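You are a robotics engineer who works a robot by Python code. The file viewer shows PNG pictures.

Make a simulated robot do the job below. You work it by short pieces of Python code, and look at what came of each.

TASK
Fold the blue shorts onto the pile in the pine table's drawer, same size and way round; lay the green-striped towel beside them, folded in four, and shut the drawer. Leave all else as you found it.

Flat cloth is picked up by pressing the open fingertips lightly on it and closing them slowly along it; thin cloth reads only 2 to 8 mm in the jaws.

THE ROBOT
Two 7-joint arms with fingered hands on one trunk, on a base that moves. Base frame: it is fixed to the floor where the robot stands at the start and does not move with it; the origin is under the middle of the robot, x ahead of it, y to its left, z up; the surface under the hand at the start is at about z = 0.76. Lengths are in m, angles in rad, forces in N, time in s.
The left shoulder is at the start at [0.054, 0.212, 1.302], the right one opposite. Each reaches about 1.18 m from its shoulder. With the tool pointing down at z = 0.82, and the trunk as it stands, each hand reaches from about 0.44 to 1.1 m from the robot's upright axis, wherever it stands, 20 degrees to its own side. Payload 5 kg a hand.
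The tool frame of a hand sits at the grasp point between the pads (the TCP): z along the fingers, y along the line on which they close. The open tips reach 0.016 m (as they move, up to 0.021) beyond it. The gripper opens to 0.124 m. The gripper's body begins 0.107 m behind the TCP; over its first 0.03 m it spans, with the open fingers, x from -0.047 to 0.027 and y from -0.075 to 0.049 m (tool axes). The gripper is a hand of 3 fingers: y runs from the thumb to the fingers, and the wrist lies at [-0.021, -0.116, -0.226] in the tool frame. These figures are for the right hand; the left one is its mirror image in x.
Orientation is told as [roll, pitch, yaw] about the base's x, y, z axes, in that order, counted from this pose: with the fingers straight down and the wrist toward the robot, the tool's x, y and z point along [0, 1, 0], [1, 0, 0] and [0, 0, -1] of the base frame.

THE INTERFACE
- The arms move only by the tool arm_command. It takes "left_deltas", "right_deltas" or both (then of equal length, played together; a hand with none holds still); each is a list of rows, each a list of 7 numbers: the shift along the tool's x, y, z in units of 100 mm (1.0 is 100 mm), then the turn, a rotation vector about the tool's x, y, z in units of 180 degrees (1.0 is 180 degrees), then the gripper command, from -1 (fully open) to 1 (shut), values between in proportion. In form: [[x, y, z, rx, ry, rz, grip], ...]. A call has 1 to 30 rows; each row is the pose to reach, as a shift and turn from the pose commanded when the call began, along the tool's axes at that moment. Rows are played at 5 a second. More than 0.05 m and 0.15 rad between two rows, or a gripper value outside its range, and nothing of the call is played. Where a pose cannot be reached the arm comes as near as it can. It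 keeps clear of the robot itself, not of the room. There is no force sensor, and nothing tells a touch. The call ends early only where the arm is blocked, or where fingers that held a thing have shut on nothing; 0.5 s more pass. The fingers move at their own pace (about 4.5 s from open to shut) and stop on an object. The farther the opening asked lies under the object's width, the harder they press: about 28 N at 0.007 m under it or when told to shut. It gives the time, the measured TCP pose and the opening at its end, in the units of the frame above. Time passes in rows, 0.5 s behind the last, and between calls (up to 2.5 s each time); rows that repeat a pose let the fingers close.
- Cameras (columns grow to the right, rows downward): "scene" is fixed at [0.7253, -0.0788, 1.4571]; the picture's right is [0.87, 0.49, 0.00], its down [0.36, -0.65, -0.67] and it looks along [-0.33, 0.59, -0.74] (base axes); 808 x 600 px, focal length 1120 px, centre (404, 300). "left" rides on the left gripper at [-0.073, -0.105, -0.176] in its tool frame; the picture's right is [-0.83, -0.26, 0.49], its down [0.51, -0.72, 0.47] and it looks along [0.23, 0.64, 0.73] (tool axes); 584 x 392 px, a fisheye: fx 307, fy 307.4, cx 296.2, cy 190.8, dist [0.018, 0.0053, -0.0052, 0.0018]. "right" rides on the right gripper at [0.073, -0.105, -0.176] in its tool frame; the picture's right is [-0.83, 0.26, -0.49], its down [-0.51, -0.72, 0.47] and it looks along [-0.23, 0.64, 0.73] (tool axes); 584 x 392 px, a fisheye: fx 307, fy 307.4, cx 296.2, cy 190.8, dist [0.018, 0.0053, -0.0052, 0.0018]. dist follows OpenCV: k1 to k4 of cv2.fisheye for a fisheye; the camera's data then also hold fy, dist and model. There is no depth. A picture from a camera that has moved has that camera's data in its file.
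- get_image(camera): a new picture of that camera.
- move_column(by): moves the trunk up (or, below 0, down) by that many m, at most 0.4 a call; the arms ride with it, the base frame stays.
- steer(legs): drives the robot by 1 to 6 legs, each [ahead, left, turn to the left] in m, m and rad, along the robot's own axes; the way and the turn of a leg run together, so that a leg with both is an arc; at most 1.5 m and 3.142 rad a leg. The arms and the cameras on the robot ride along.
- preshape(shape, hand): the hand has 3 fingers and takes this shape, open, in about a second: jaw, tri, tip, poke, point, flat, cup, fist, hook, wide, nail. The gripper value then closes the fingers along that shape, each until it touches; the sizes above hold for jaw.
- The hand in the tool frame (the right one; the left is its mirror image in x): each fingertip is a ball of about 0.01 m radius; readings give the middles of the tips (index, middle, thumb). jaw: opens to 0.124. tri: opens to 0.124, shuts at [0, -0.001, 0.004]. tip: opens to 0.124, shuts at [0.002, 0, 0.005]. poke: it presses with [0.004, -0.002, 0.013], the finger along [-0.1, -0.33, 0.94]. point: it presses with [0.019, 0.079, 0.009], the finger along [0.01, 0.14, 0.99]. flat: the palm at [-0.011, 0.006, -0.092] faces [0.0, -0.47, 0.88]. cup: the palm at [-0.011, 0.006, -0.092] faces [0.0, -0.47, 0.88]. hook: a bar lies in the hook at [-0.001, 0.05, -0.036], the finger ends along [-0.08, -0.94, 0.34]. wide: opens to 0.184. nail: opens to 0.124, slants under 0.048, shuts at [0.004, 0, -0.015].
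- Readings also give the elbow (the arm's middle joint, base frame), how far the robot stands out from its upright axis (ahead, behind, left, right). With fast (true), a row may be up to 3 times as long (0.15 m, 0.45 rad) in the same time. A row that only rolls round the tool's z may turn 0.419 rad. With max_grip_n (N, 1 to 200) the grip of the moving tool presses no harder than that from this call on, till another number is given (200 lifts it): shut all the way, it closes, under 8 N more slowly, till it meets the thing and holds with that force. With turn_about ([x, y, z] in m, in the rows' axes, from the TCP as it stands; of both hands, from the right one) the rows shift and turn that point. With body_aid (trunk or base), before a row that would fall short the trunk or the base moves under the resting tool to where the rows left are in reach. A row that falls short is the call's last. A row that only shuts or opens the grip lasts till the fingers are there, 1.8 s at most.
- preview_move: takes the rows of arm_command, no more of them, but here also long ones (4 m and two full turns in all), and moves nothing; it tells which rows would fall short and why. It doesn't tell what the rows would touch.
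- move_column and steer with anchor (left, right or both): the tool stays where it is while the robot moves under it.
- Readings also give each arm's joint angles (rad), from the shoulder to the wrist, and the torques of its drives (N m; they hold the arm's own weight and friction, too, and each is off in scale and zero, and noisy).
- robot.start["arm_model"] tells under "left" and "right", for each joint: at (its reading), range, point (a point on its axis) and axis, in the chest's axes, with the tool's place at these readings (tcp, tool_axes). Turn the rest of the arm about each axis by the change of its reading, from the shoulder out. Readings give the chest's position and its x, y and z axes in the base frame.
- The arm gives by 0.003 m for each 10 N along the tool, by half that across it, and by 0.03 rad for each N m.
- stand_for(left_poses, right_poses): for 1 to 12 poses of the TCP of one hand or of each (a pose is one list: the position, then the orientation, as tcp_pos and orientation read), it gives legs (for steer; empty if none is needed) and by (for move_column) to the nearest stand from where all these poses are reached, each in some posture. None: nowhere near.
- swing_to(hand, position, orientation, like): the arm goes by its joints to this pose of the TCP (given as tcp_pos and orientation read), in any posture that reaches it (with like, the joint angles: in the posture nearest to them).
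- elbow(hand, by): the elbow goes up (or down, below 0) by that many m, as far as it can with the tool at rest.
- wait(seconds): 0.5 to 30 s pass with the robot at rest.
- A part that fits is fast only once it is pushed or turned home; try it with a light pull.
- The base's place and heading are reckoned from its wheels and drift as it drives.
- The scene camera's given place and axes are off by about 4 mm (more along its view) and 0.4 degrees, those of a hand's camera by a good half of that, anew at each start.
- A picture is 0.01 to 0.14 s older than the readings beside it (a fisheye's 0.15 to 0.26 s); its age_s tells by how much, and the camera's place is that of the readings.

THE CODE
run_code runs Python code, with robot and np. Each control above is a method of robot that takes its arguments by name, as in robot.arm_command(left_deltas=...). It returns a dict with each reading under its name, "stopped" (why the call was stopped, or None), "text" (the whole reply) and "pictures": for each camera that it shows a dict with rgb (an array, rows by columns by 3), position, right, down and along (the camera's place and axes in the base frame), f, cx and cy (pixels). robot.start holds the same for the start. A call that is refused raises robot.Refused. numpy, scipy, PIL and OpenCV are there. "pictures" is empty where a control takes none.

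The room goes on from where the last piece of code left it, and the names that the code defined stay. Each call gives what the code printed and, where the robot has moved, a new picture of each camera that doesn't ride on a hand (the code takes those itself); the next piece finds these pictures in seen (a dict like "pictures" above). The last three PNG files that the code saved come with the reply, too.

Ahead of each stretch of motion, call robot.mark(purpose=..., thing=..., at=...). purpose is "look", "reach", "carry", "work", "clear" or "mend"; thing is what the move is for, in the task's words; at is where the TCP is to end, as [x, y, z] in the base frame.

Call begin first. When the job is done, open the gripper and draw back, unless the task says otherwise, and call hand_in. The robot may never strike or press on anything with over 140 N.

Request:
begin()

```text
The code runs in /workdir/runs/start0.
time: 0.0
left_tcp_pos: [0.5342, 0.5443, 0.9628]
left_orientation: [-0.001, 0.005, -0.002]
left_gripper_width: 0.1235
left_shape: jaw
left_fingertips: [[-0.0092, 0.0709, 0.0039], [0.0154, 0.0717, 0.0047], [0.0007, -0.0723, 0.0019]]
left_joint angles: [0.141, 0.859, 0.503, 2.098, 0.942, -1.41, 0.11]
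left_joint torques: [13.82, 28.04, 14.29, 7.69, 0.27, 1.46, 0.14]
left_elbow: [0.018, 0.585, 1.0031]
right_tcp_pos: [0.6729, 0.091, 0.9204]
right_orientation: [0.002, 0.004, 0.0]
right_gripper_width: 0.1237
right_shape: jaw
right_fingertips: [[0.0088, 0.0711, 0.0042], [-0.0163, 0.072, 0.0057], [0.0001, -0.072, 0.0024]]
right_joint angles: [0.96, 0.12, -0.78, 1.89, 0.052, -1.77, 0.798]
right_joint torques: [32.61, -4.4, 8.35, 16.6, -1.0, 0.61, 0.06]
right_elbow: [0.3422, -0.2442, 0.9189]
trunk travel left (down, up): [-0.49, 0.074]
robot x, y, heading: [-0.0001, -0.0021, 0.001]
stands out: [0.77, 0.26, 0.67, 0.33]
chest position: [0.0352, -0.0001, 1.3088]
chest axes: [[0.9336, 0.0, -0.3582], [0.0, 1.0, 0.0], [0.3582, 0.0, 0.9336]]
at 0 s; pictures: scene
```

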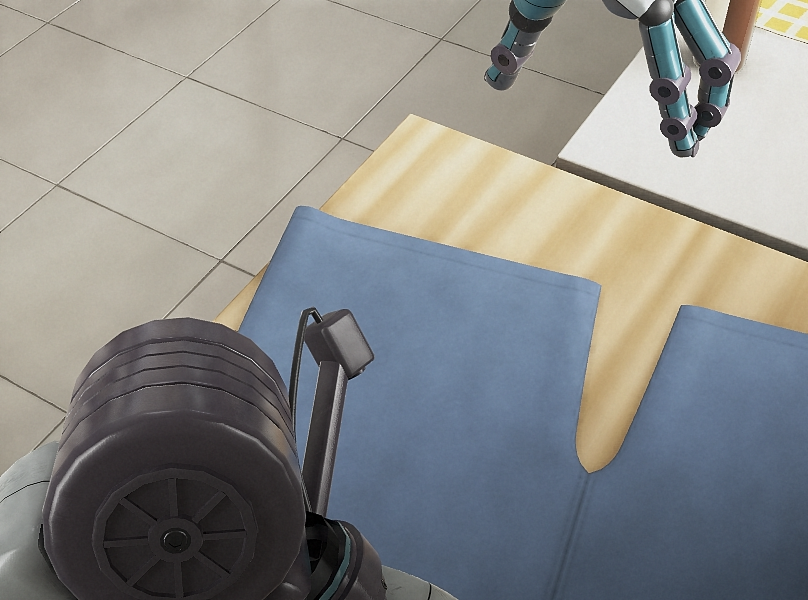

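```python
from PIL import Image
import json
print({k:v for k,v in robot.start.items() if k not in ('pictures','text')})
pics={}
for c in ['left','right','scene']:
    r=robot.get_image(camera=c)
    p=r['pictures'][c]; pics[c]=p
    print(c,{k:v for k,v in p.items() if k!='rgb'})
    if c!='scene': Image.fromarray(p['rgb']).resize((1168,784),Image.LANCZOS).save(c+'0.png')
```

```text
{'stopped': None, 'time': 0.0, 'left_tcp_pos': [0.5342, 0.5443, 0.9628], 'left_orientation': [-0.001, 0.005, -0.002], 'left_gripper_width': 0.1235, 'left_shape': 'jaw', 'left_fingertips': [[-0.0092, 0.0709, 0.0039], [0.0154, 0.0717, 0.0047], [0.0007, -0.0723, 0.0019]], 'left_joint angles': [0.141, 0.859, 0.503, 2.098, 0.942, -1.41, 0.11], 'left_joint torques': [13.82, 28.04, 14.29, 7.69, 0.27, 1.46, 0.14], 'left_elbow': [0.018, 0.585, 1.0031], 'right_tcp_pos': [0.6729, 0.091, 0.9204], 'right_orientation': [0.002, 0.004, 0.0], 'right_gripper_width': 0.1237, 'right_shape': 'jaw', 'right_fingertips': [[0.0088, 0.0711, 0.0042], [-0.0163, 0.072, 0.0057], [0.0001, -0.072, 0.0024]], 'right_joint angles': [0.96, 0.12, -0.78, 1.89, 0.052, -1.77, 0.798], 'right_joint torques': [32.61, -4.4, 8.35, 16.6, -1.0, 0.61, 0.06], 'right_elbow': [0.3422, -0.2442, 0.9189], 'trunk travel left (down, up)': [-0.49, 0.074], 'robot x, y, heading': [-0.0001, -0.0021, 0.001], 'stands out': [0.77, 0.26, 0.67, 0.33], 'chest position': [0.0352, -0.0001, 1.3088], 'chest axes': [[0.9336, 0.0, -0.3582], [0.0, 1.0, 0.0], [0.3582, 0.0, 0.9336]], 'arm_model': {'left': {'at': [0.14155, 0.85957, 0.503, 2.09823, 0.94248, -1.4104, 0.10926], 'range': [[-1.15192, 2.96706], [-0.40143, 2.56563], [-2.56563, 2.56563], [0.03491, 2.51327], [-2.86234, 2.86234], [-2.00713, 2.00713], [-3.00197, 3.00197]], 'point': [[0.02, 0.1279, 0.0], [0.02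, 0.2117, 0.0], [0.0332, 0.3205, -0.0928], [0.0933, 0.5854, -0.2918], [0.204, 0.5992, -0.1979], [0.4018, 0.5663, 0.0257], [0.4483, 0.5662, -0.0037]], 'axis': [[0.0, -1.0, 0.0], [0.99, 0.0, 0.1411], [-0.0921, -0.7575, 0.6463], [0.5708, -0.572, -0.5891], [-0.6587, 0.1094, -0.7444], [-0.061, -0.9939, -0.092], [-0.8455, 0.0025, 0.5339]], 'slides': [False, False, False, False, False, False, False], 'tcp': [0.5899, 0.5444, -0.1442], 'tool_axes': [[0.0028, 1.0, -0.0002], [0.9353, -0.0026, 0.354], [0.3539, -0.0012, -0.9353]]}, 'right': {'at': [0.95923, 0.1206, -0.78086, 1.89037, 0.05306, -1.76959, 0.79779], 'range': [[-1.15192, 2.96706], [-0.40143, 2.56563], [-2.56563, 2.56563], [0.03491, 2.51327], [-2.86234, 2.86234], [-2.00713, 2.00713], [-3.00197, 3.00197]], 'point': [[0.02, -0.128, 0.0], [0.02, -0.2117, 0.0], [0.1366, -0.229, -0.0818], [0.426, -0.2442, -0.2535], [0.487, -0.1413, -0.1702], [0.5463, 0.0693, 0.0355], [0.5928, 0.0693, 0.0062]], 'axis': [[0.0, -1.0, 0.0], [-0.5741, 0.0, -0.8188], [0.8128, -0.1203, -0.57], [0.3342, -0.7051, 0.6254], [0.1976, 0.7012, 0.685], [0.3826, -0.6985, 0.6047], [0.8457, 0.0013, -0.5336]], 'slides': [False, False, False, False, False, False, False], 'tcp': [0.7345, 0.091, -0.1343], 'tool_axes': [[-0.0009, 1.0, 0.0011], [0.9351, 0.0005, 0.3543], [0.3543, 0.0013, -0.9351]]}}}
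left {'position': array([0.4298, 0.4724, 1.1389]), 'right': array([-0.2642, -0.831 , -0.4895]), 'down': array([-0.723 ,  0.5065, -0.4698]), 'along': array([ 0.6383,  0.2298, -0.7346]), 'f': 307.0, 'cx': 296.2, 'cy': 190.8, 'fy': 307.4, 'dist': array([ 0.018 ,  0.0053, -0.0052,  0.0018]), 'model': 'fisheye', 'age_s': 0.19}
right {'position': array([0.5696, 0.1637, 1.0956]), 'right': array([ 0.2657, -0.8295,  0.4911]), 'down': array([-0.7218, -0.5089, -0.4691]), 'along': array([ 0.6391, -0.2298, -0.734 ]), 'f': 307.0, 'cx': 296.2, 'cy': 190.8, 'fy': 307.4, 'dist': array([ 0.018 ,  0.0053, -0.0052,  0.0018]), 'model': 'fisheye', 'age_s': 0.2}
scene {'position': array([ 0.7253, -0.0788,  1.4571]), 'right': array([0.8732, 0.4874, 0.    ]), 'down': array([ 0.3611, -0.647 , -0.6716]), 'along': array([-0.3273,  0.5864, -0.7409]), 'f': 1119.6, 'cx': 404.0, 'cy': 300.0, 'age_s': 0.098}
at 0 s; pictures: left0.png, right0.png
```

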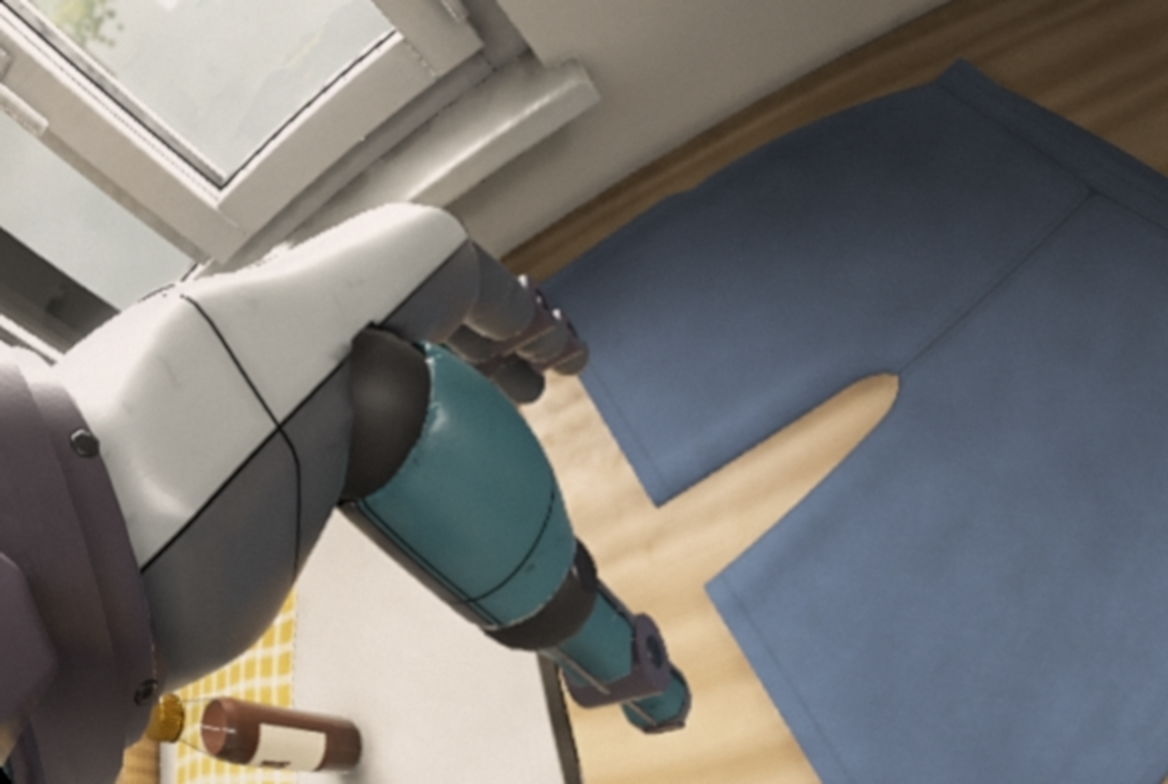

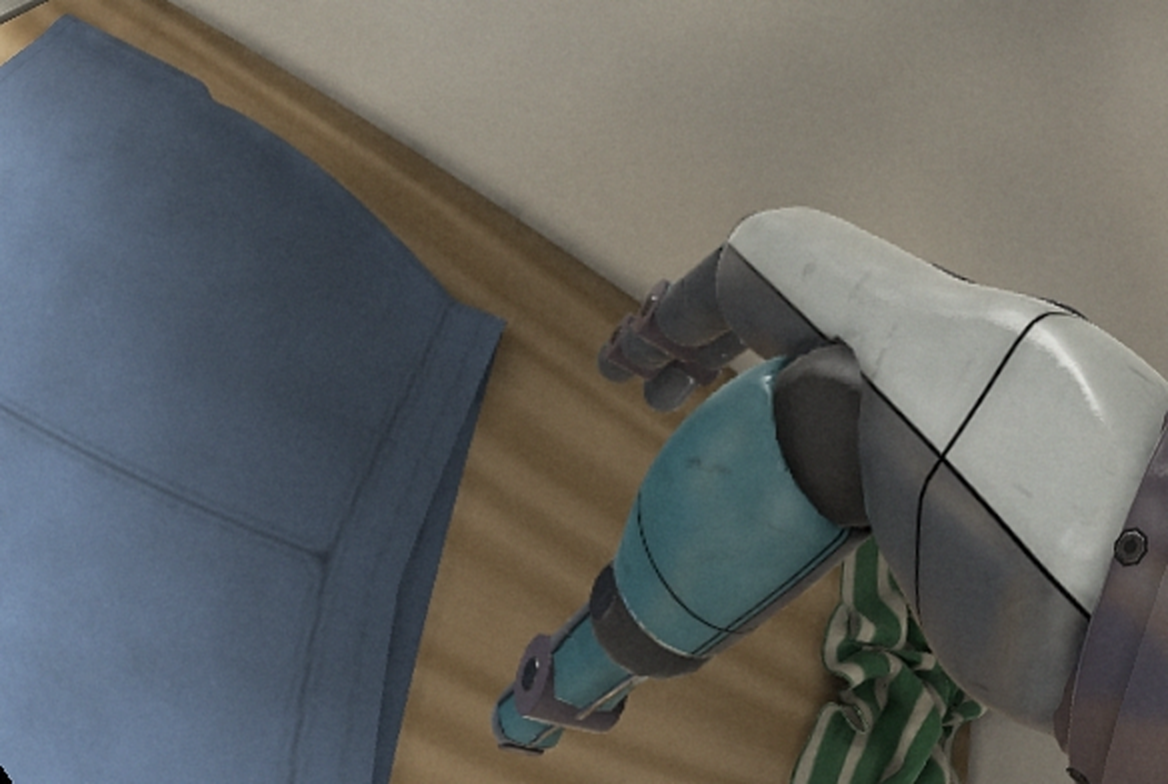

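```python
import cv2
from scipy.spatial.transform import Rotation as Rot
def project(p, P):
    P=np.asarray(P,float); d=P-p['position']
    x=d@p['right']; y=d@p['down']; z=d@p['along']
    if p.get('model')=='fisheye':
        r=np.hypot(x,y); th=np.arctan2(r,z); k=p['dist']
        td=th*(1+k[0]*th**2+k[1]*th**4+k[2]*th**6+k[3]*th**8)
        s=td/np.maximum(r,1e-9)
        u=p['f']*x*s+p['cx']; v=p['fy']*y*s+p['cy']
        bad=th>1.35
    else:
        u=p['f']*x/z+p['cx']; v=p['f']*y/z+p['cy']; bad=z<=0
    u=np.where(bad,-1e4,u)
    return np.stack([u,v],-1)
def ray(p,u,v):
    if p.get('model')=='fisheye':
        a=(u-p['cx'])/p['f']; b=(v-p['cy'])/p['fy']; td=np.hypot(a,b); th=td; k=p['dist']
        for i in range(20): th=td/(1+k[0]*th**2+k[1]*th**4+k[2]*th**6+k[3]*th**8)
        s=np.sin(th)/max(td,1e-9); d=np.array([a*s,b*s,np.cos(th)])
    else:
        d=np.array([(u-p['cx'])/p['f'],(v-p['cy'])/p['f'],1.])
    d=d[0]*p['right']+d[1]*p['down']+d[2]*p['along']
    return d/np.linalg.norm(d)
def unp(p,u,v,z=0.76):
    d=ray(p,u,v); return p['position']+d*(z-p['position'][2])/d[2]
def tri(obs):
    A=np.zeros((3,3)); b=np.zeros(3)
    for p,u,v in obs:
        d=ray(p,u,v); M=np.eye(3)-np.outer(d,d); A+=M; b+=M@p['position']
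    X=np.linalg.solve(A,b)
    return X,[float(np.linalg.norm(np.cross(X-p['position'],ray(p,u,v)))) for p,u,v in obs]
def topdown(p,z=0.76,xr=(0.2,1.1),yr=(-0.6,0.8),res=0.00125,grid=0.1,name=None,gain=1.0):
    xs=np.arange(xr[1],xr[0],-res); ys=np.arange(yr[1],yr[0],-res)
    X,Y=np.meshgrid(xs,ys,indexing='ij')
    uv=project(p,np.stack([X,Y,np.full_like(X,z)],-1)).astype(np.float32)
    im=cv2.remap(p['rgb'],uv[...,0],uv[...,1],cv2.INTER_CUBIC)
    im=np.clip(im.astype(float)*gain,0,255).astype(np.uint8)
    if grid:
        ov=im.copy()
        for x in np.arange(np.ceil(xr[0]/grid)*grid,xr[1],grid):
            r=int(round((xr[1]-x)/res)); cv2.line(ov,(0,r),(im.shape[1],r),(255,0,0),1); cv2.putText(im,'%.2f'%x,(2,r-2),0,0.4,(255,255,0),1);cv2.putText(ov,'%.2f'%x,(2,r-2),0,0.4,(255,255,0),1)
        for y in np.arange(np.ceil(yr[0]/grid)*grid,yr[1],grid):
            c=int(round((yr[1]-y)/res)); cv2.line(ov,(c,0),(c,im.shape[0]),(255,0,0),1); cv2.putText(im,'%.2f'%y,(c+2,12),0,0.4,(255,255,0),1);cv2.putText(ov,'%.2f'%y,(c+2,12),0,0.4,(255,255,0),1)
        im=cv2.addWeighted(im,0.6,ov,0.4,0)
    if name: Image.fromarray(im).save(name)
    return im
pics0=dict(pics)
for c in pics: topdown(pics[c],name='td_'+c+'.png')
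```

```text
at 0 s; pictures: td_left.png, td_right.png, td_scene.png
```

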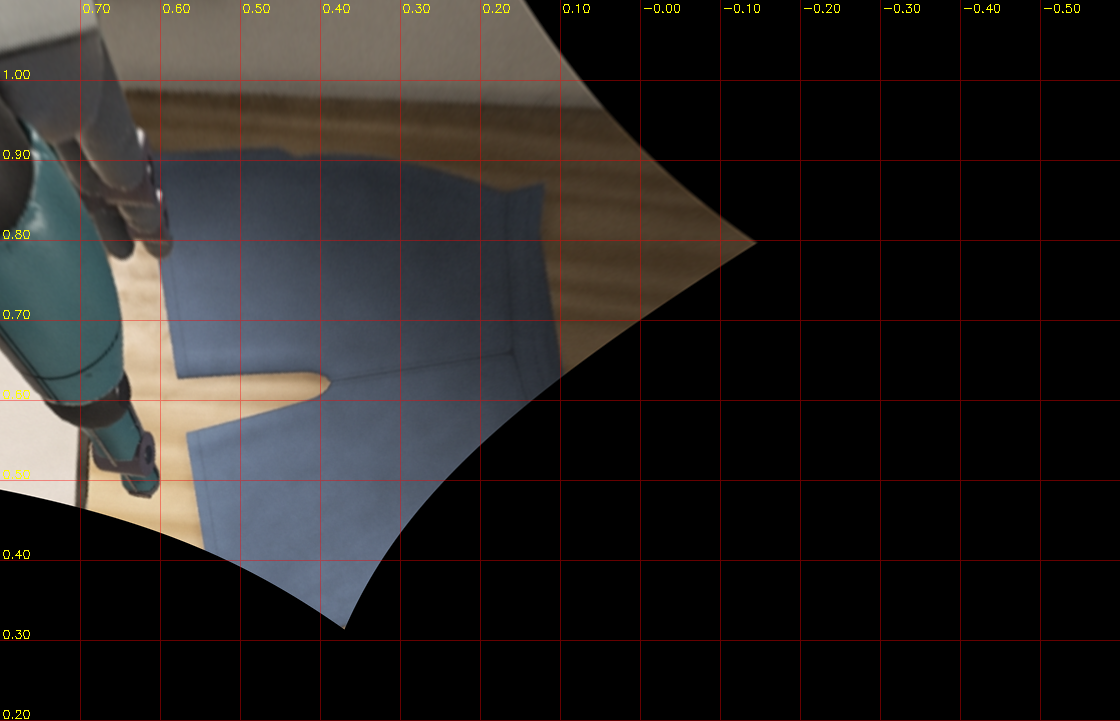

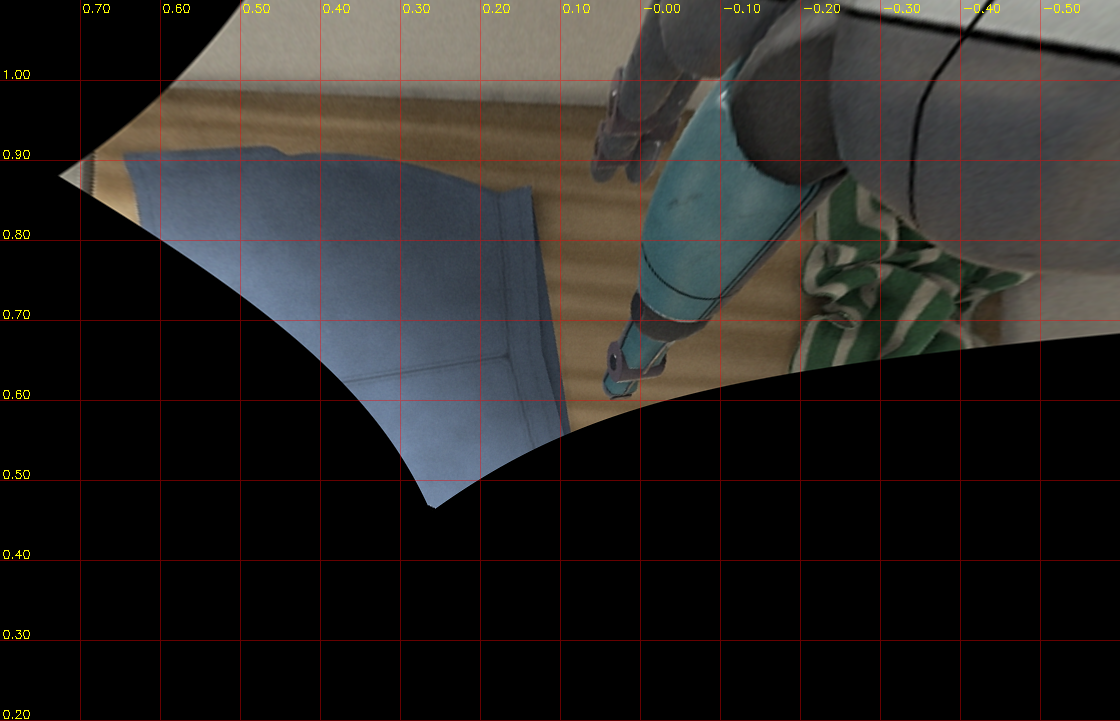

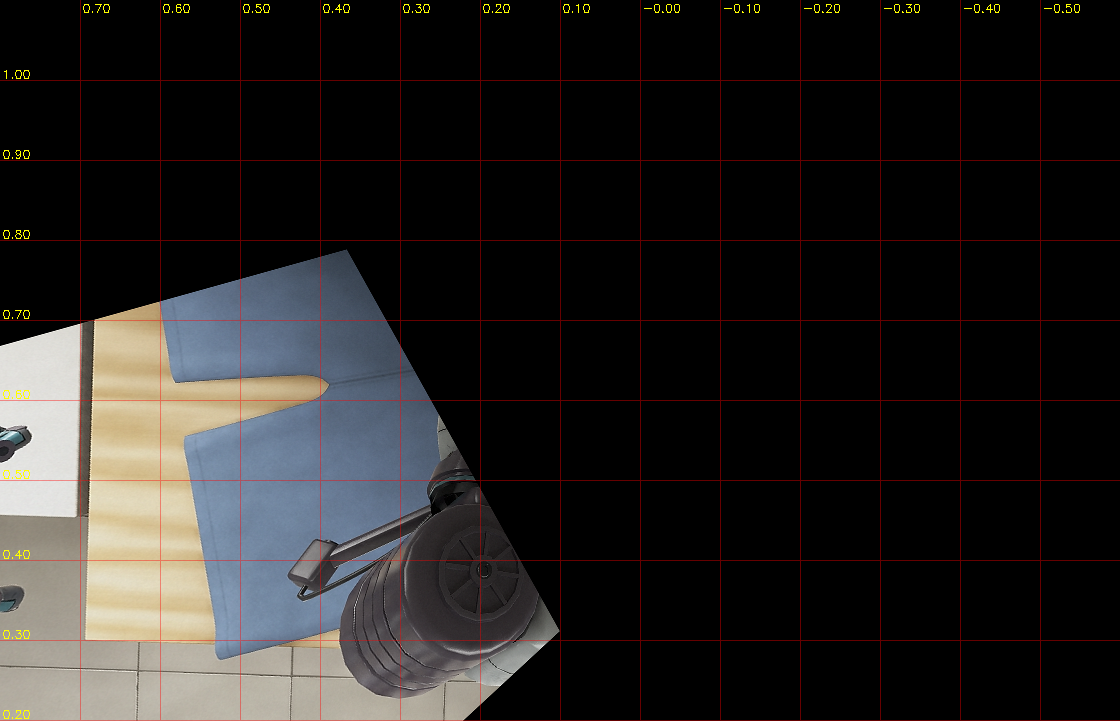

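```python
R0=np.array([[0,1,0],[1,0,0],[0,0,-1.]]).T
def Rof(o): return Rot.from_euler('xyz',o).as_matrix()@R0
def oof(R): return Rot.from_matrix(R@R0.T).as_euler('xyz')
S=dict(robot.start)
def upd(r,show=True):
    global S
    for k,v in r.items():
        if k not in('pictures',): S[k]=v
    if show:
        print('t',r.get('time'),'stopped:',r.get('stopped'))
        for h in('left','right'):
            print(' ',h,r.get(h+'_tcp_pos'),r.get(h+'_orientation'),'w',r.get(h+'_gripper_width'),'elb',r.get(h+'_elbow'))
        print('  base',r.get('robot x, y, heading'),'chest',r.get('chest position'),'trunk',r.get('trunk travel left (down, up)'),'out',r.get('stands out'))
    return r
log=[]
def snap(cams=('left','right'),tag='',save=True,gain=1.0):
    out={}
    for c in cams:
        p=robot.get_image(camera=c)['pictures'][c]; out[c]=p; pics[c]=p
        if save:
            im=np.clip(p['rgb'].astype(float)*gain,0,255).astype(np.uint8)
            if c!='scene': Image.fromarray(im).resize((1168,784),Image.LANCZOS).save(c+tag+'.png')
            else: Image.fromarray(im).save(c+tag+'.png')
    log.append((tag,out))
    return out
robot.mark(purpose='reach',thing="pine table's drawer",at=[0.12,0.09,0.92])
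r=upd(robot.steer(legs=[[-0.55,0,0]]))
print(r['text'])
p1=snap(tag='1')
```

```text
t 3.3 stopped: None
  left [-0.0181, 0.5471, 0.9622] [-0.001, 0.005, 0.007] w 0.1235 elb [-0.536, 0.5832, 1.003]
  right [0.1249, 0.0948, 0.9196] [0.002, 0.005, 0.01] w 0.1237 elb [-0.204, -0.2431, 0.919]
  base [-0.5483, 0.0002, 0.011] chest [-0.5118, -0.0021, 1.3088] trunk [-0.49, 0.074] out [0.77, 0.26, 0.67, 0.33]
time: 3.3
left_tcp_pos: [-0.0181, 0.5471, 0.9622]
left_orientation: [-0.001, 0.005, 0.007]
left_gripper_width: 0.1235
left_shape: jaw
left_fingertips: [[-0.0092, 0.0709, 0.0039], [0.0154, 0.0717, 0.0047], [0.0007, -0.0723, 0.0019]]
left_joint angles: [0.141, 0.859, 0.503, 2.098, 0.942, -1.41, 0.11]
left_joint torques: [14.3, 28.38, 14.53, 7.69, 0.17, 1.42, 0.21]
left_elbow: [-0.536, 0.5832, 1.003]
right_tcp_pos: [0.1249, 0.0948, 0.9196]
right_orientation: [0.002, 0.005, 0.01]
right_gripper_width: 0.1237
right_shape: jaw
right_fingertips: [[0.0088, 0.0711, 0.0042], [-0.0163, 0.072, 0.0057], [0.0001, -0.072, 0.0024]]
right_joint angles: [0.96, 0.12, -0.78, 1.89, 0.052, -1.77, 0.798]
right_joint torques: [32.69, -6.95, 7.66, 16.95, -0.67, 0.44, -0.1]
right_elbow: [-0.204, -0.2431, 0.919]
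trunk travel left (down, up): [-0.49, 0.074]
robot x, y, heading: [-0.5483, 0.0002, 0.011]
stands out: [0.77, 0.26, 0.67, 0.33]
chest position: [-0.5118, -0.0021, 1.3088]
chest axes: [[0.9332, 0.0088, -0.3593], [-0.0094, 1.0, 0.0], [0.3593, 0.0034, 0.9332]]
at 3 s; pictures: scene, left1.png, right1.png
```

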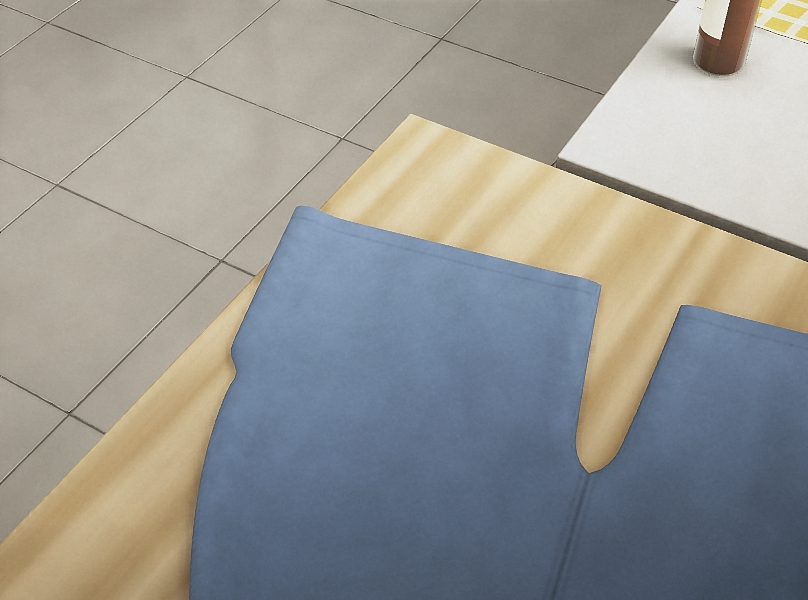

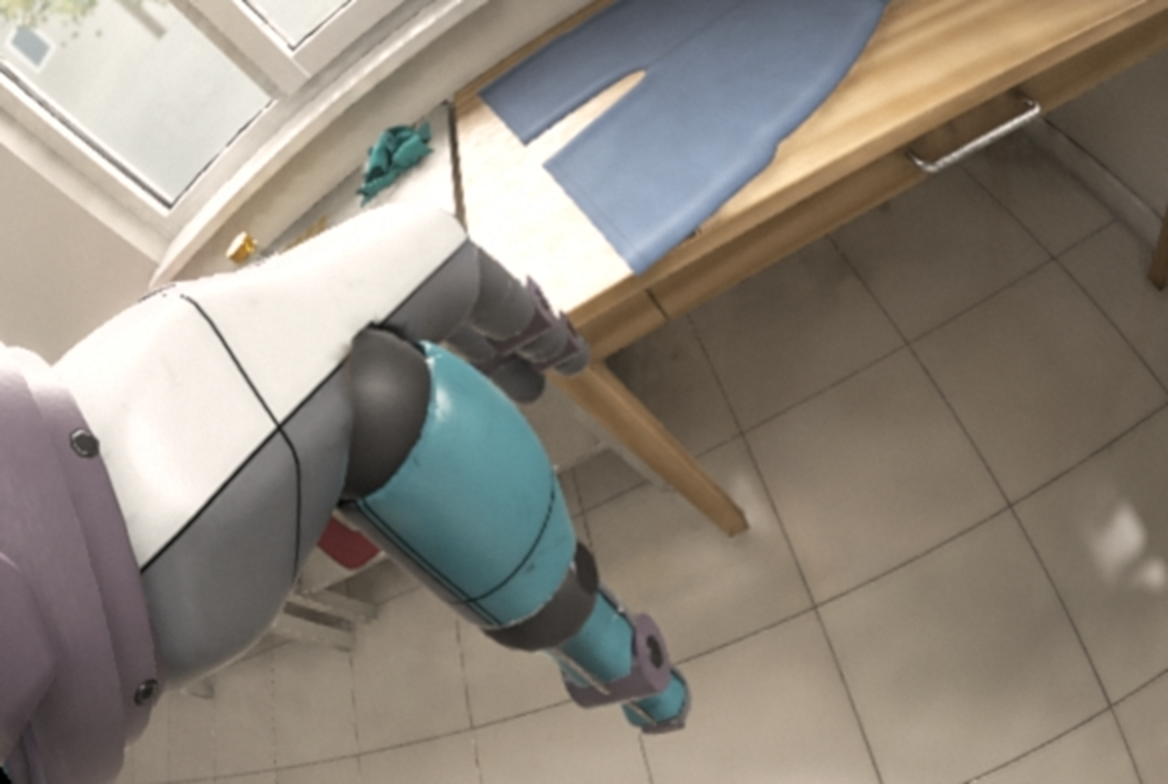

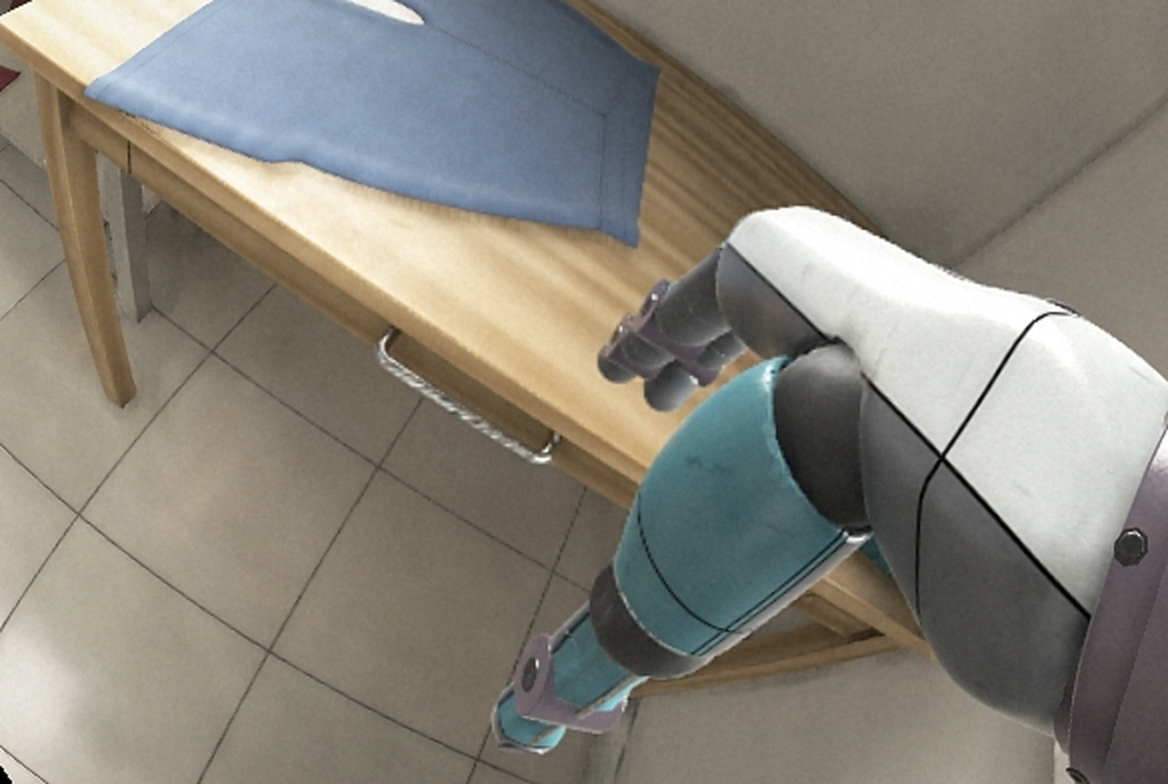

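```python
def crop(p,box,s=6,name='c.png',gain=1.0):
    u0,v0,u1,v1=box
    im=np.clip(p['rgb'][v0:v1,u0:u1].astype(float)*gain,0,255).astype(np.uint8)
    im=cv2.resize(im,None,fx=s,fy=s,interpolation=cv2.INTER_CUBIC)
    for u in range((u0//10+1)*10,u1,10):
        x=int((u-u0+0.5)*s); cv2.line(im,(x,0),(x,6),(255,255,0),1)
        if u%20==0: cv2.putText(im,str(u),(x-10,18),0,0.4,(255,255,0),1)
    for v in range((v0//10+1)*10,v1,10):
        y=int((v-v0+0.5)*s); cv2.line(im,(0,y),(6,y),(255,255,0),1)
        if v%20==0: cv2.putText(im,str(v),(8,y+4),0,0.4,(255,255,0),1)
    Image.fromarray(im).save(name)
L,Rr=p1['left'],p1['right']
h=lambda U,V:(U/2-.25,V/2-.25)
for nm,a,b in [('handleL',(928,169),(382,353)),('handleR',(1036,109),(543,460)),('postL',(908,152),(394,333)),('postR',(1018,93),(556,437)),('drawerLbot',(668,321),(130,176)),('hem',(637,275),(85,94)),('crotch',(646,70),(424,23)),('leg',(732,537),(121,408))]:
    print(nm,tri([(L,*h(*a)),(Rr,*h(*b))]))
print('wall corner floor',unp(Rr,*h(635,700),0),unp(Rr,*h(617,780),0),unp(L,*h(1160,240),0),unp(L,*h(1040,135),0))
topdown(Rr,xr=(0.1,1.1),name='td_right.png'); topdown(L,xr=(0.1,1.1),name='td_left.png')
crop(Rr,(160,140,320,260),name='c.png')
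```

```text
handleL (array([0.29063162, 0.21142895, 0.67922541]), [0.0013118983992361885, 0.001311898399236186])
handleR (array([0.2850319 , 0.05547911, 0.67735959]), [0.00035304764524240714, 0.0003530476452422862])
postL (array([0.31574031, 0.21379528, 0.68318558]), [0.0031648636019824205, 0.0031648636019824088])
postR (array([0.31213647, 0.05389247, 0.68065202]), [0.0029075196334917334, 0.0029075196334917503])
drawerLbot (array([0.33236057, 0.52984543, 0.63636084]), [2.6471881418407097e-05, 2.6471881418269858e-05])
hem (array([0.27890968, 0.52115472, 0.76983079]), [0.0009561617218120086, 0.0009561617218117751])
crotch (array([0.61395477, 0.38756897, 0.76360979]), [0.0026479318538937674, 0.002647931853893726])
leg (array([ 0.35755453,  0.68652519, -0.08795771]), [0.0058683644083857, 0.005868364408385737])
wall corner floor [ 0.31104452 -0.49084852  0.        ] [ 0.14089919 -0.50044316  0.        ] [ 0.37789929 -0.47961406  0.        ] [ 0.80182576 -0.49069229  0.        ]
at 3 s; pictures: td_right.png, td_left.png, c.png
```

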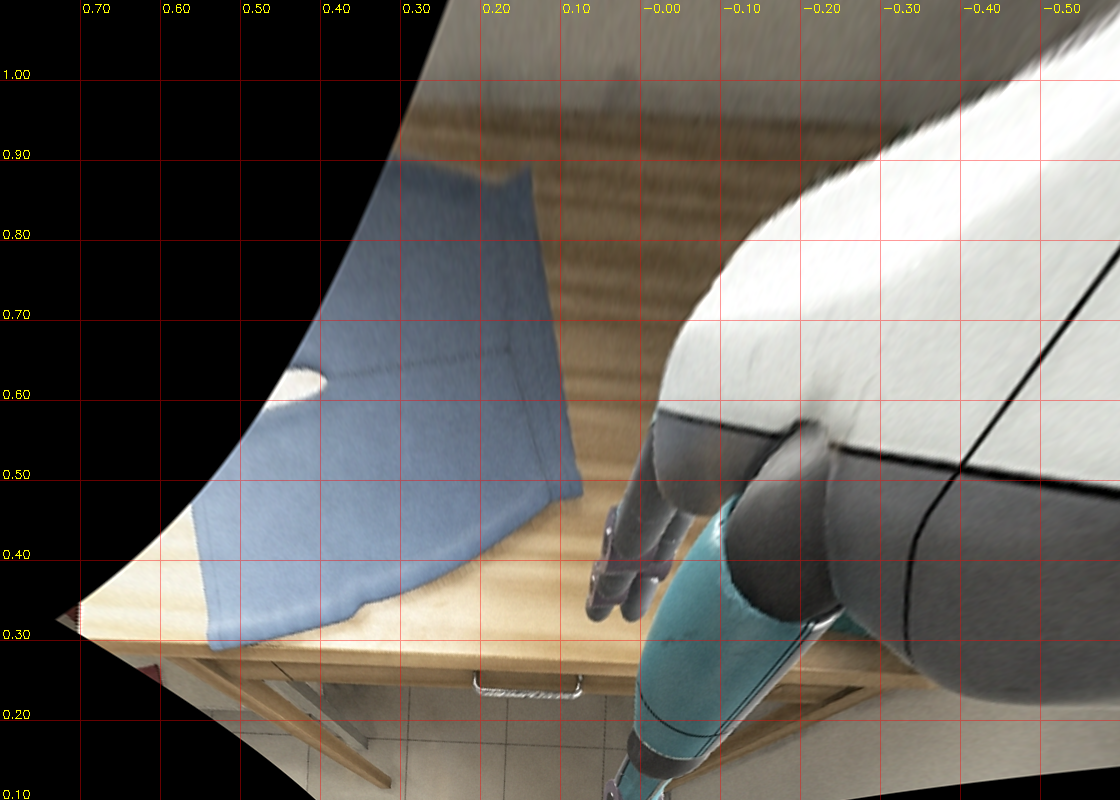

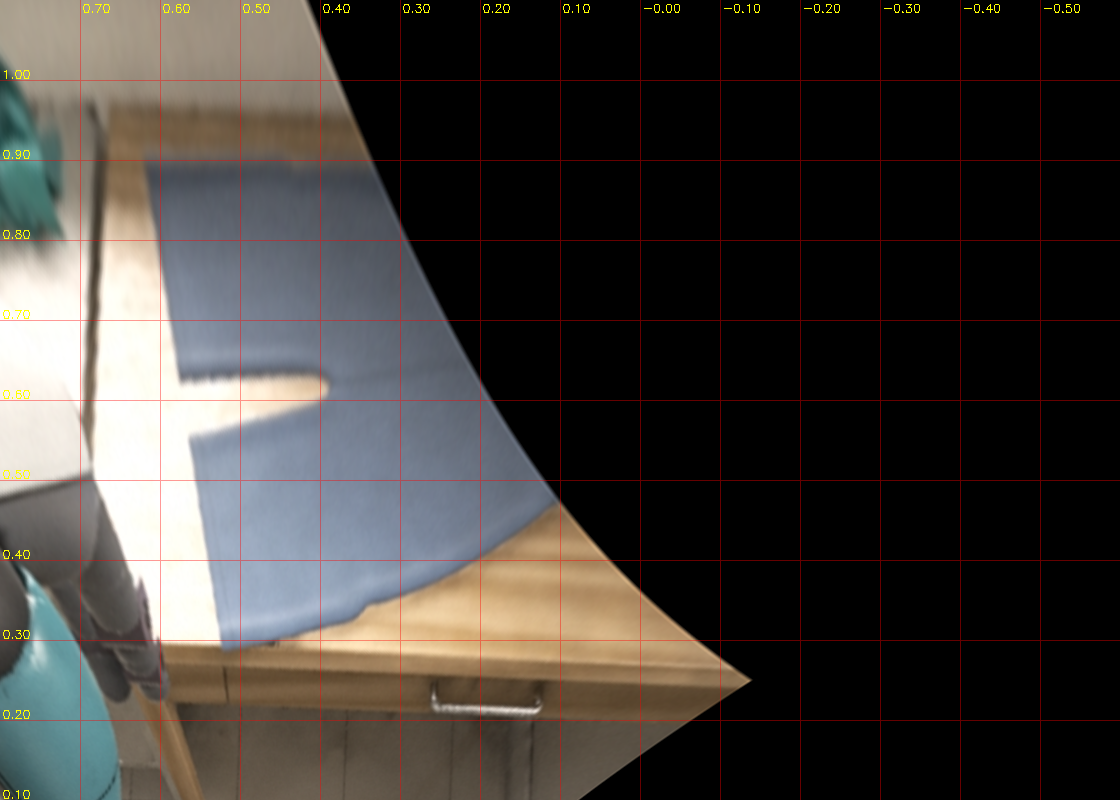

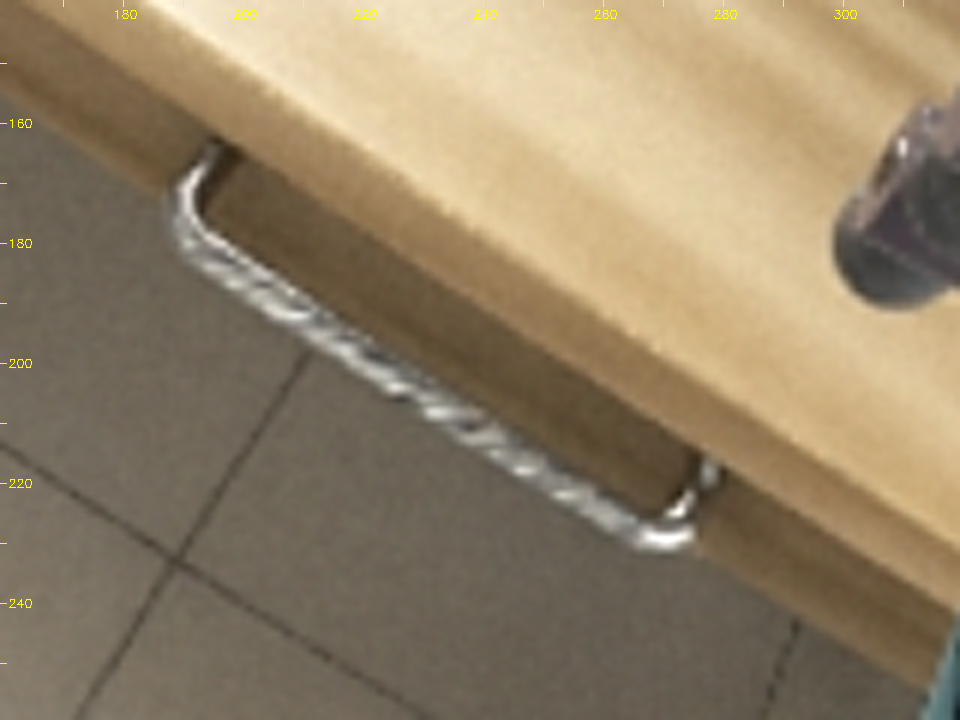

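```python
from scipy.spatial.transform import Slerp
A=lambda *a: np.array(a,float)
D=np.radians
def Rd(r=0,p=0,y=0): return Rof(D([r,p,y]))
def gw(w): return float(np.clip(1-2*w/0.124,-1,1))
cmd={}
def sync(hs=('left','right')):
    for h in hs:
        g=cmd[h][2] if h in cmd else -1.0
        cmd[h]=(np.array(S[h+'_tcp_pos'],float),Rof(S[h+'_orientation']),g)
sync()
def slerp(Ra,Rb,t): return Ra@Rot.from_rotvec(t*Rot.from_matrix(Ra.T@Rb).as_rotvec()).as_matrix()
def ang(Ra,Rb): return np.linalg.norm(Rot.from_matrix(Ra.T@Rb).as_rotvec())
def easef(t,e):
    if e=='lin': return t
    if e=='io': return 0.45*t+0.55*(3*t*t-2*t**3)
    if e=='o': return 0.4*t+0.6*(1-(1-t)**2)
    if e=='i': return 0.4*t+0.6*t*t
def bez(P,t):
    P=[np.asarray(p,float) for p in P]
    while len(P)>1: P=[a*(1-t)+b*t for a,b in zip(P[:-1],P[1:])]
    return P[0]
def seg(a,p=None,R=None,g=None,via=(),n=None,v=0.045,w=0.135,e='io',rt=(0,1),gstep=True):
    """poses from a=(p,R,g) along a Bezier curve, even in arc length"""
    p=a[0] if p is None else np.asarray(p,float); R=a[1] if R is None else R; g=a[2] if g is None else g
    P=[a[0],*via,p]; ts=np.linspace(0,1,200); C=np.array([bez(P,t) for t in ts])
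    s=np.r_[0,np.cumsum(np.linalg.norm(np.diff(C,axis=0),axis=1))]
    def make(n):
        out=[]
        for i in range(1,n+1):
            f=easef(i/n,e)
            q=np.array([np.interp(f*s[-1],s,C[:,k]) for k in range(3)]) if s[-1]>1e-9 else p
            fr=np.clip((f-rt[0])/(rt[1]-rt[0]),0,1)
            out.append((q,slerp(a[1],R,fr),g if gstep else a[2]+(g-a[2])*i/n))
        return out
    if n: return make(n)
    for n in range(1,200):
        o=make(n); q=[a]+o
        if all(np.linalg.norm(x[0]-y[0])<=v and ang(x[1],y[1])<=w for x,y in zip(q[:-1],q[1:])): return o
def hold(a,n,g=None): return [(a[0],a[1],a[2] if g is None else g)]*n
def rows(ref,poses):
    return [[*map(float,ref[1].T@(p-ref[0])*10),*map(float,Rot.from_matrix(ref[1].T@R).as_rotvec()/np.pi),float(g)] for p,R,g in poses]
def prev(left=None,right=None):
    kw={}
    n=max(len(left or []),len(right or []))
    idx=np.unique(np.linspace(0,n-1,min(n,30)).round().astype(int))
    for h,P in(('left',left),('right',right)):
        if P:
            P=P+[P[-1]]*(n-len(P)); kw[h+'_deltas']=rows(cmd[h],[P[i] for i in idx])
    try:
        r=robot.preview_move(**kw); print(r['text']); return r
    except robot.Refused as ex: print('refused',ex)
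def go(left=None,right=None,show=True,**kw):
    n=max(len(left or []),len(right or []))
    Ps={h:P+[P[-1]]*(n-len(P)) for h,P in(('left',left),('right',right)) if P}
    k=int(np.ceil(n/30)); b=np.linspace(0,n,k+1).round().astype(int)
    for i,j in zip(b[:-1],b[1:]):
        r=robot.arm_command(**{h+'_deltas':rows(cmd[h],P[i:j]) for h,P in Ps.items()},**kw)
        upd(r,show and j==n or bool(r['stopped']))
        for h,P in Ps.items(): cmd[h]=P[j-1]
        extra=[l for l in r['text'].split('\n') if l.split(':')[0] not in S]
        if extra: print('  NOTE',extra)
        if r['stopped']:
            print('STOPPED',r['stopped']); sync(Ps.keys()); break
    return r
TY=-1.8 # table yaw, degrees
ux=A(np.cos(D(TY)),np.sin(D(TY)),0); uy=A(-ux[1],ux[0],0); uz=A(0,0,1)
H=A(0.288,0.133,0.679)
for pit in(-70,-80):
    Rh=Rd(0,pit,TY)
    pre=H-0.06*ux
    P=seg(cmd['right'],pre,Rh,gw(0.045),via=[A(0.12,0.12,0.72)])
    P+=seg(P[-1],H+0.008*ux,v=0.03); n1=len(P)
    P+=seg(P[-1],H-0.40*ux)
    print(pit,n1,len(P)); prev(right=P)
for x in (0.5,0.7,0.8,0.9):
    print(x,robot.stand_for(left_poses=[[x,0.4,0.77,0,0,0]],right_poses=[[x,0.0,0.77,0,0,0]])['text'])
```

```text
-70 15 27
every row is in reach
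right fingertips at the last pose, as now bent (base frame): [[-0.084, 0.153, 0.745], [-0.084, 0.128, 0.745], [-0.135, 0.146, 0.611]]
-80 17 29
right hand would fall short: row 16, 17, 18 (row 16: the arm is stretched; short by 0.019 m and 0.0 rad; another posture of the arm reaches the last pose; with body_aid the robot looks for a place from which the rows are in reach)
right fingertips at the last pose, as now bent (base frame): [[-0.096, 0.154, 0.749], [-0.096, 0.129, 0.749], [-0.123, 0.146, 0.608]]
0.5 legs: [[0.225, 0.075, 0.0]]
by: 0.0
0.7 legs: [[0.375, 0.0, 0.0]]
by: -0.1
0.8 legs: [[0.45, 0.15, 0.0]]
by: -0.1
0.9 legs: [[0.525, 0.075, 0.0]]
by: -0.2
at 3 s; pictures: scene
```

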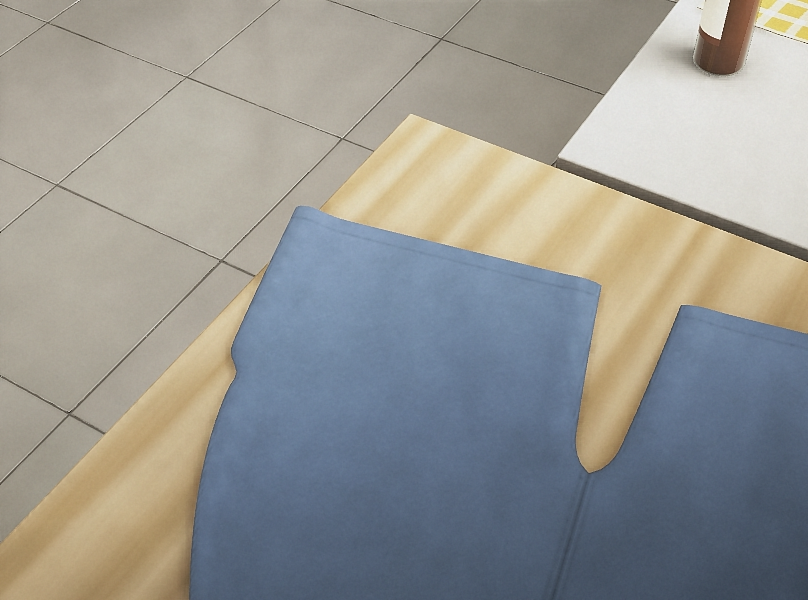

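```python
Rh=Rd(0,-70,TY)
robot.mark(purpose='reach',thing="pine table's drawer",at=list(H+0.008*ux))
P=seg(cmd['right'],H-0.06*ux,Rh,gw(0.04),via=[A(0.12,0.12,0.72)])
r=go(right=P)
print(S['right_fingertips'])
p2=snap(tag='2')
```

```text
t 4.8 stopped: stopped in row 6 (right hand): the arm was blocked; the commanded pose is now the measured one
  left [-0.0193, 0.5476, 0.9623] [-0.001, 0.005, 0.007] w 0.1235 elb [-0.536, 0.5832, 1.003]
  right [0.1272, 0.1077, 0.8472] [-0.012, -0.317, 0.004] w 0.0478 elb [-0.2467, -0.289, 0.896]
  base [-0.5483, -0.0016, 0.008] chest [-0.5131, -0.0011, 1.3088] trunk [-0.49, 0.073] out [0.74, 0.26, 0.67, 0.37]
STOPPED stopped in row 6 (right hand): the arm was blocked; the commanded pose is now the measured one
[[0.0083, 0.0316, 0.0056], [-0.0156, 0.0317, 0.0048], [0.0004, -0.0351, 0.0047]]
at 5 s; pictures: scene, left2.png, right2.png
```

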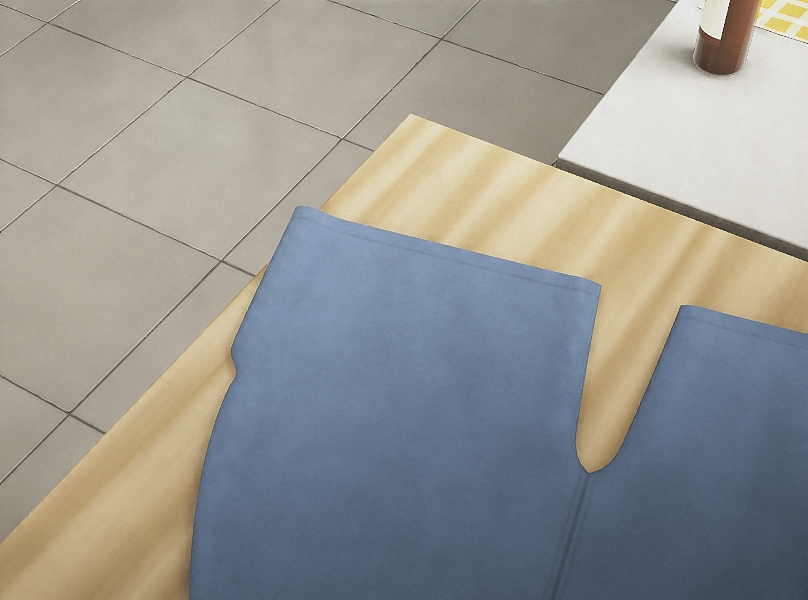

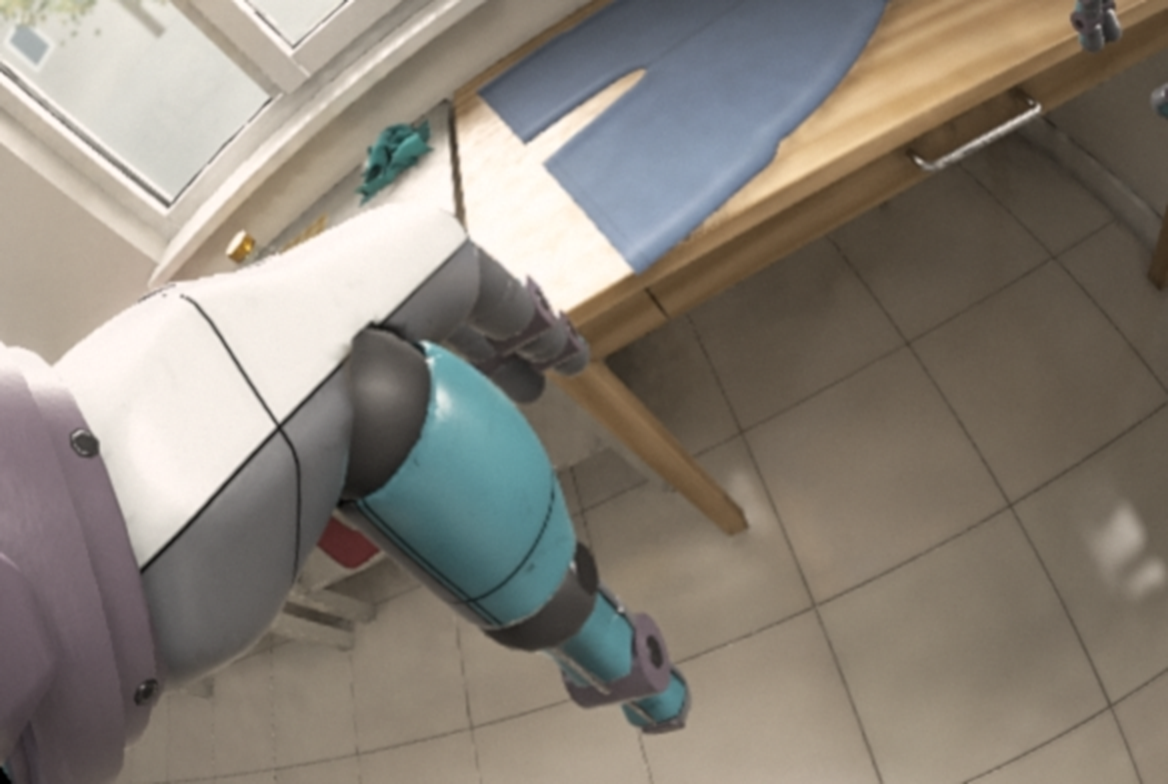

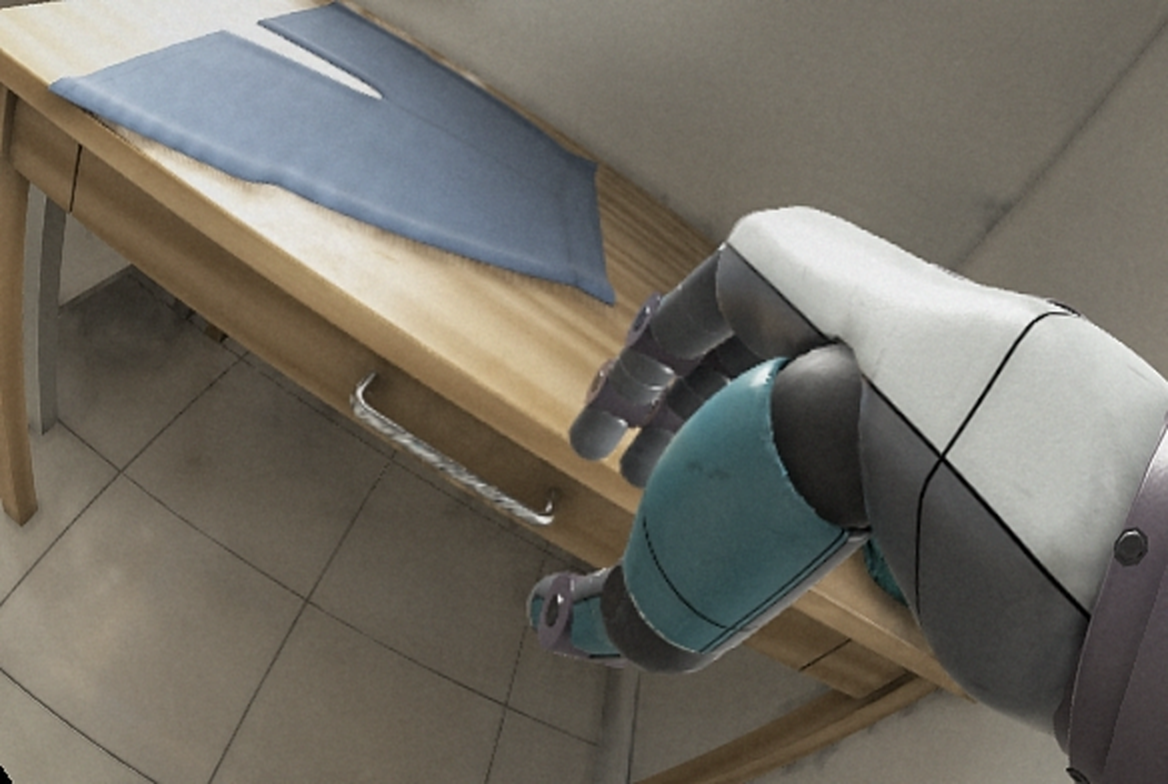

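```python
print(r['text'])
tgt=A(-0.03,0.42,0.98); Rl=Rd(0,-28,-80)
P=seg(cmd['left'],tgt,Rl)
prev(left=P)
def campose(h,p,R):
    c0=pics0[h]; p0=np.array(robot.start[h+'_tcp_pos']); Ra=Rof(robot.start[h+'_orientation'])
    c=dict(c0); c['position']=p+R@Ra.T@(c0['position']-p0)
    for k in('right','down','along'): c[k]=R@Ra.T@c0[k]
    return c
c=campose('left',tgt,Rl)
print(c['position'],project(c,[[-0.25,-0.35,0.9],[-0.3,0,0.2],[-0.5,0,0.7],[0.1,0.1,0.65],[-0.5,-0.45,1.0],[0,-0.45,1.0]]))
```

```text
time: 4.8
left_tcp_pos: [-0.0193, 0.5476, 0.9623]
left_orientation: [-0.001, 0.005, 0.007]
left_gripper_width: 0.1235
left_shape: jaw
left_fingertips: [[-0.0092, 0.0709, 0.0039], [0.0154, 0.0717, 0.0047], [0.0007, -0.0723, 0.0019]]
left_joint angles: [0.141, 0.86, 0.503, 2.098, 0.942, -1.41, 0.11]
left_joint torques: [13.97, 27.86, 13.78, 7.93, 0.17, 1.45, 0.2]
left_elbow: [-0.536, 0.5832, 1.003]
right_tcp_pos: [0.1272, 0.1077, 0.8472]
right_orientation: [-0.012, -0.317, 0.004]
right_gripper_width: 0.0478
right_shape: jaw
right_fingertips: [[0.0083, 0.0316, 0.0056], [-0.0156, 0.0317, 0.0048], [0.0004, -0.0351, 0.0047]]
right_joint angles: [0.869, 0.227, -0.995, 1.885, -0.276, -1.459, 1.019]
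right_joint torques: [29.01, -0.82, 9.09, 18.18, -1.49, 0.62, 0.09]
right_elbow: [-0.2467, -0.289, 0.896]
right joints allow a turn about the tool's z of: [1.571, -4.712]
trunk travel left (down, up): [-0.49, 0.073]
robot x, y, heading: [-0.5483, -0.0016, 0.008]
stands out: [0.74, 0.26, 0.67, 0.37]
chest position: [-0.5131, -0.0011, 1.3088]
chest axes: [[0.9334, 0.0086, -0.3586], [-0.0095, 1.0, -0.0008], [0.3586, 0.0041, 0.9335]]
stopped in row 6 (right hand): the arm was blocked; the commanded pose is now the measured one
every row is in reach
left fingertips at the last pose, as now bent (base frame): [[-0.03, 0.356, 1.011], [-0.005, 0.359, 1.01], [-0.043, 0.482, 0.945]]
[-0.13161322  0.5800091   1.08560314] [[4.10263702e+02 6.41469301e+01]
 [5.28352998e+02 2.91651264e+02]
 [5.69713975e+02 1.20879535e+02]
 [3.52027259e+02 2.77293218e+02]
 [4.53577635e+02 1.14994307e-01]
 [3.23425741e+02 7.21030752e+01]]
at 5 s; pictures: scene
```

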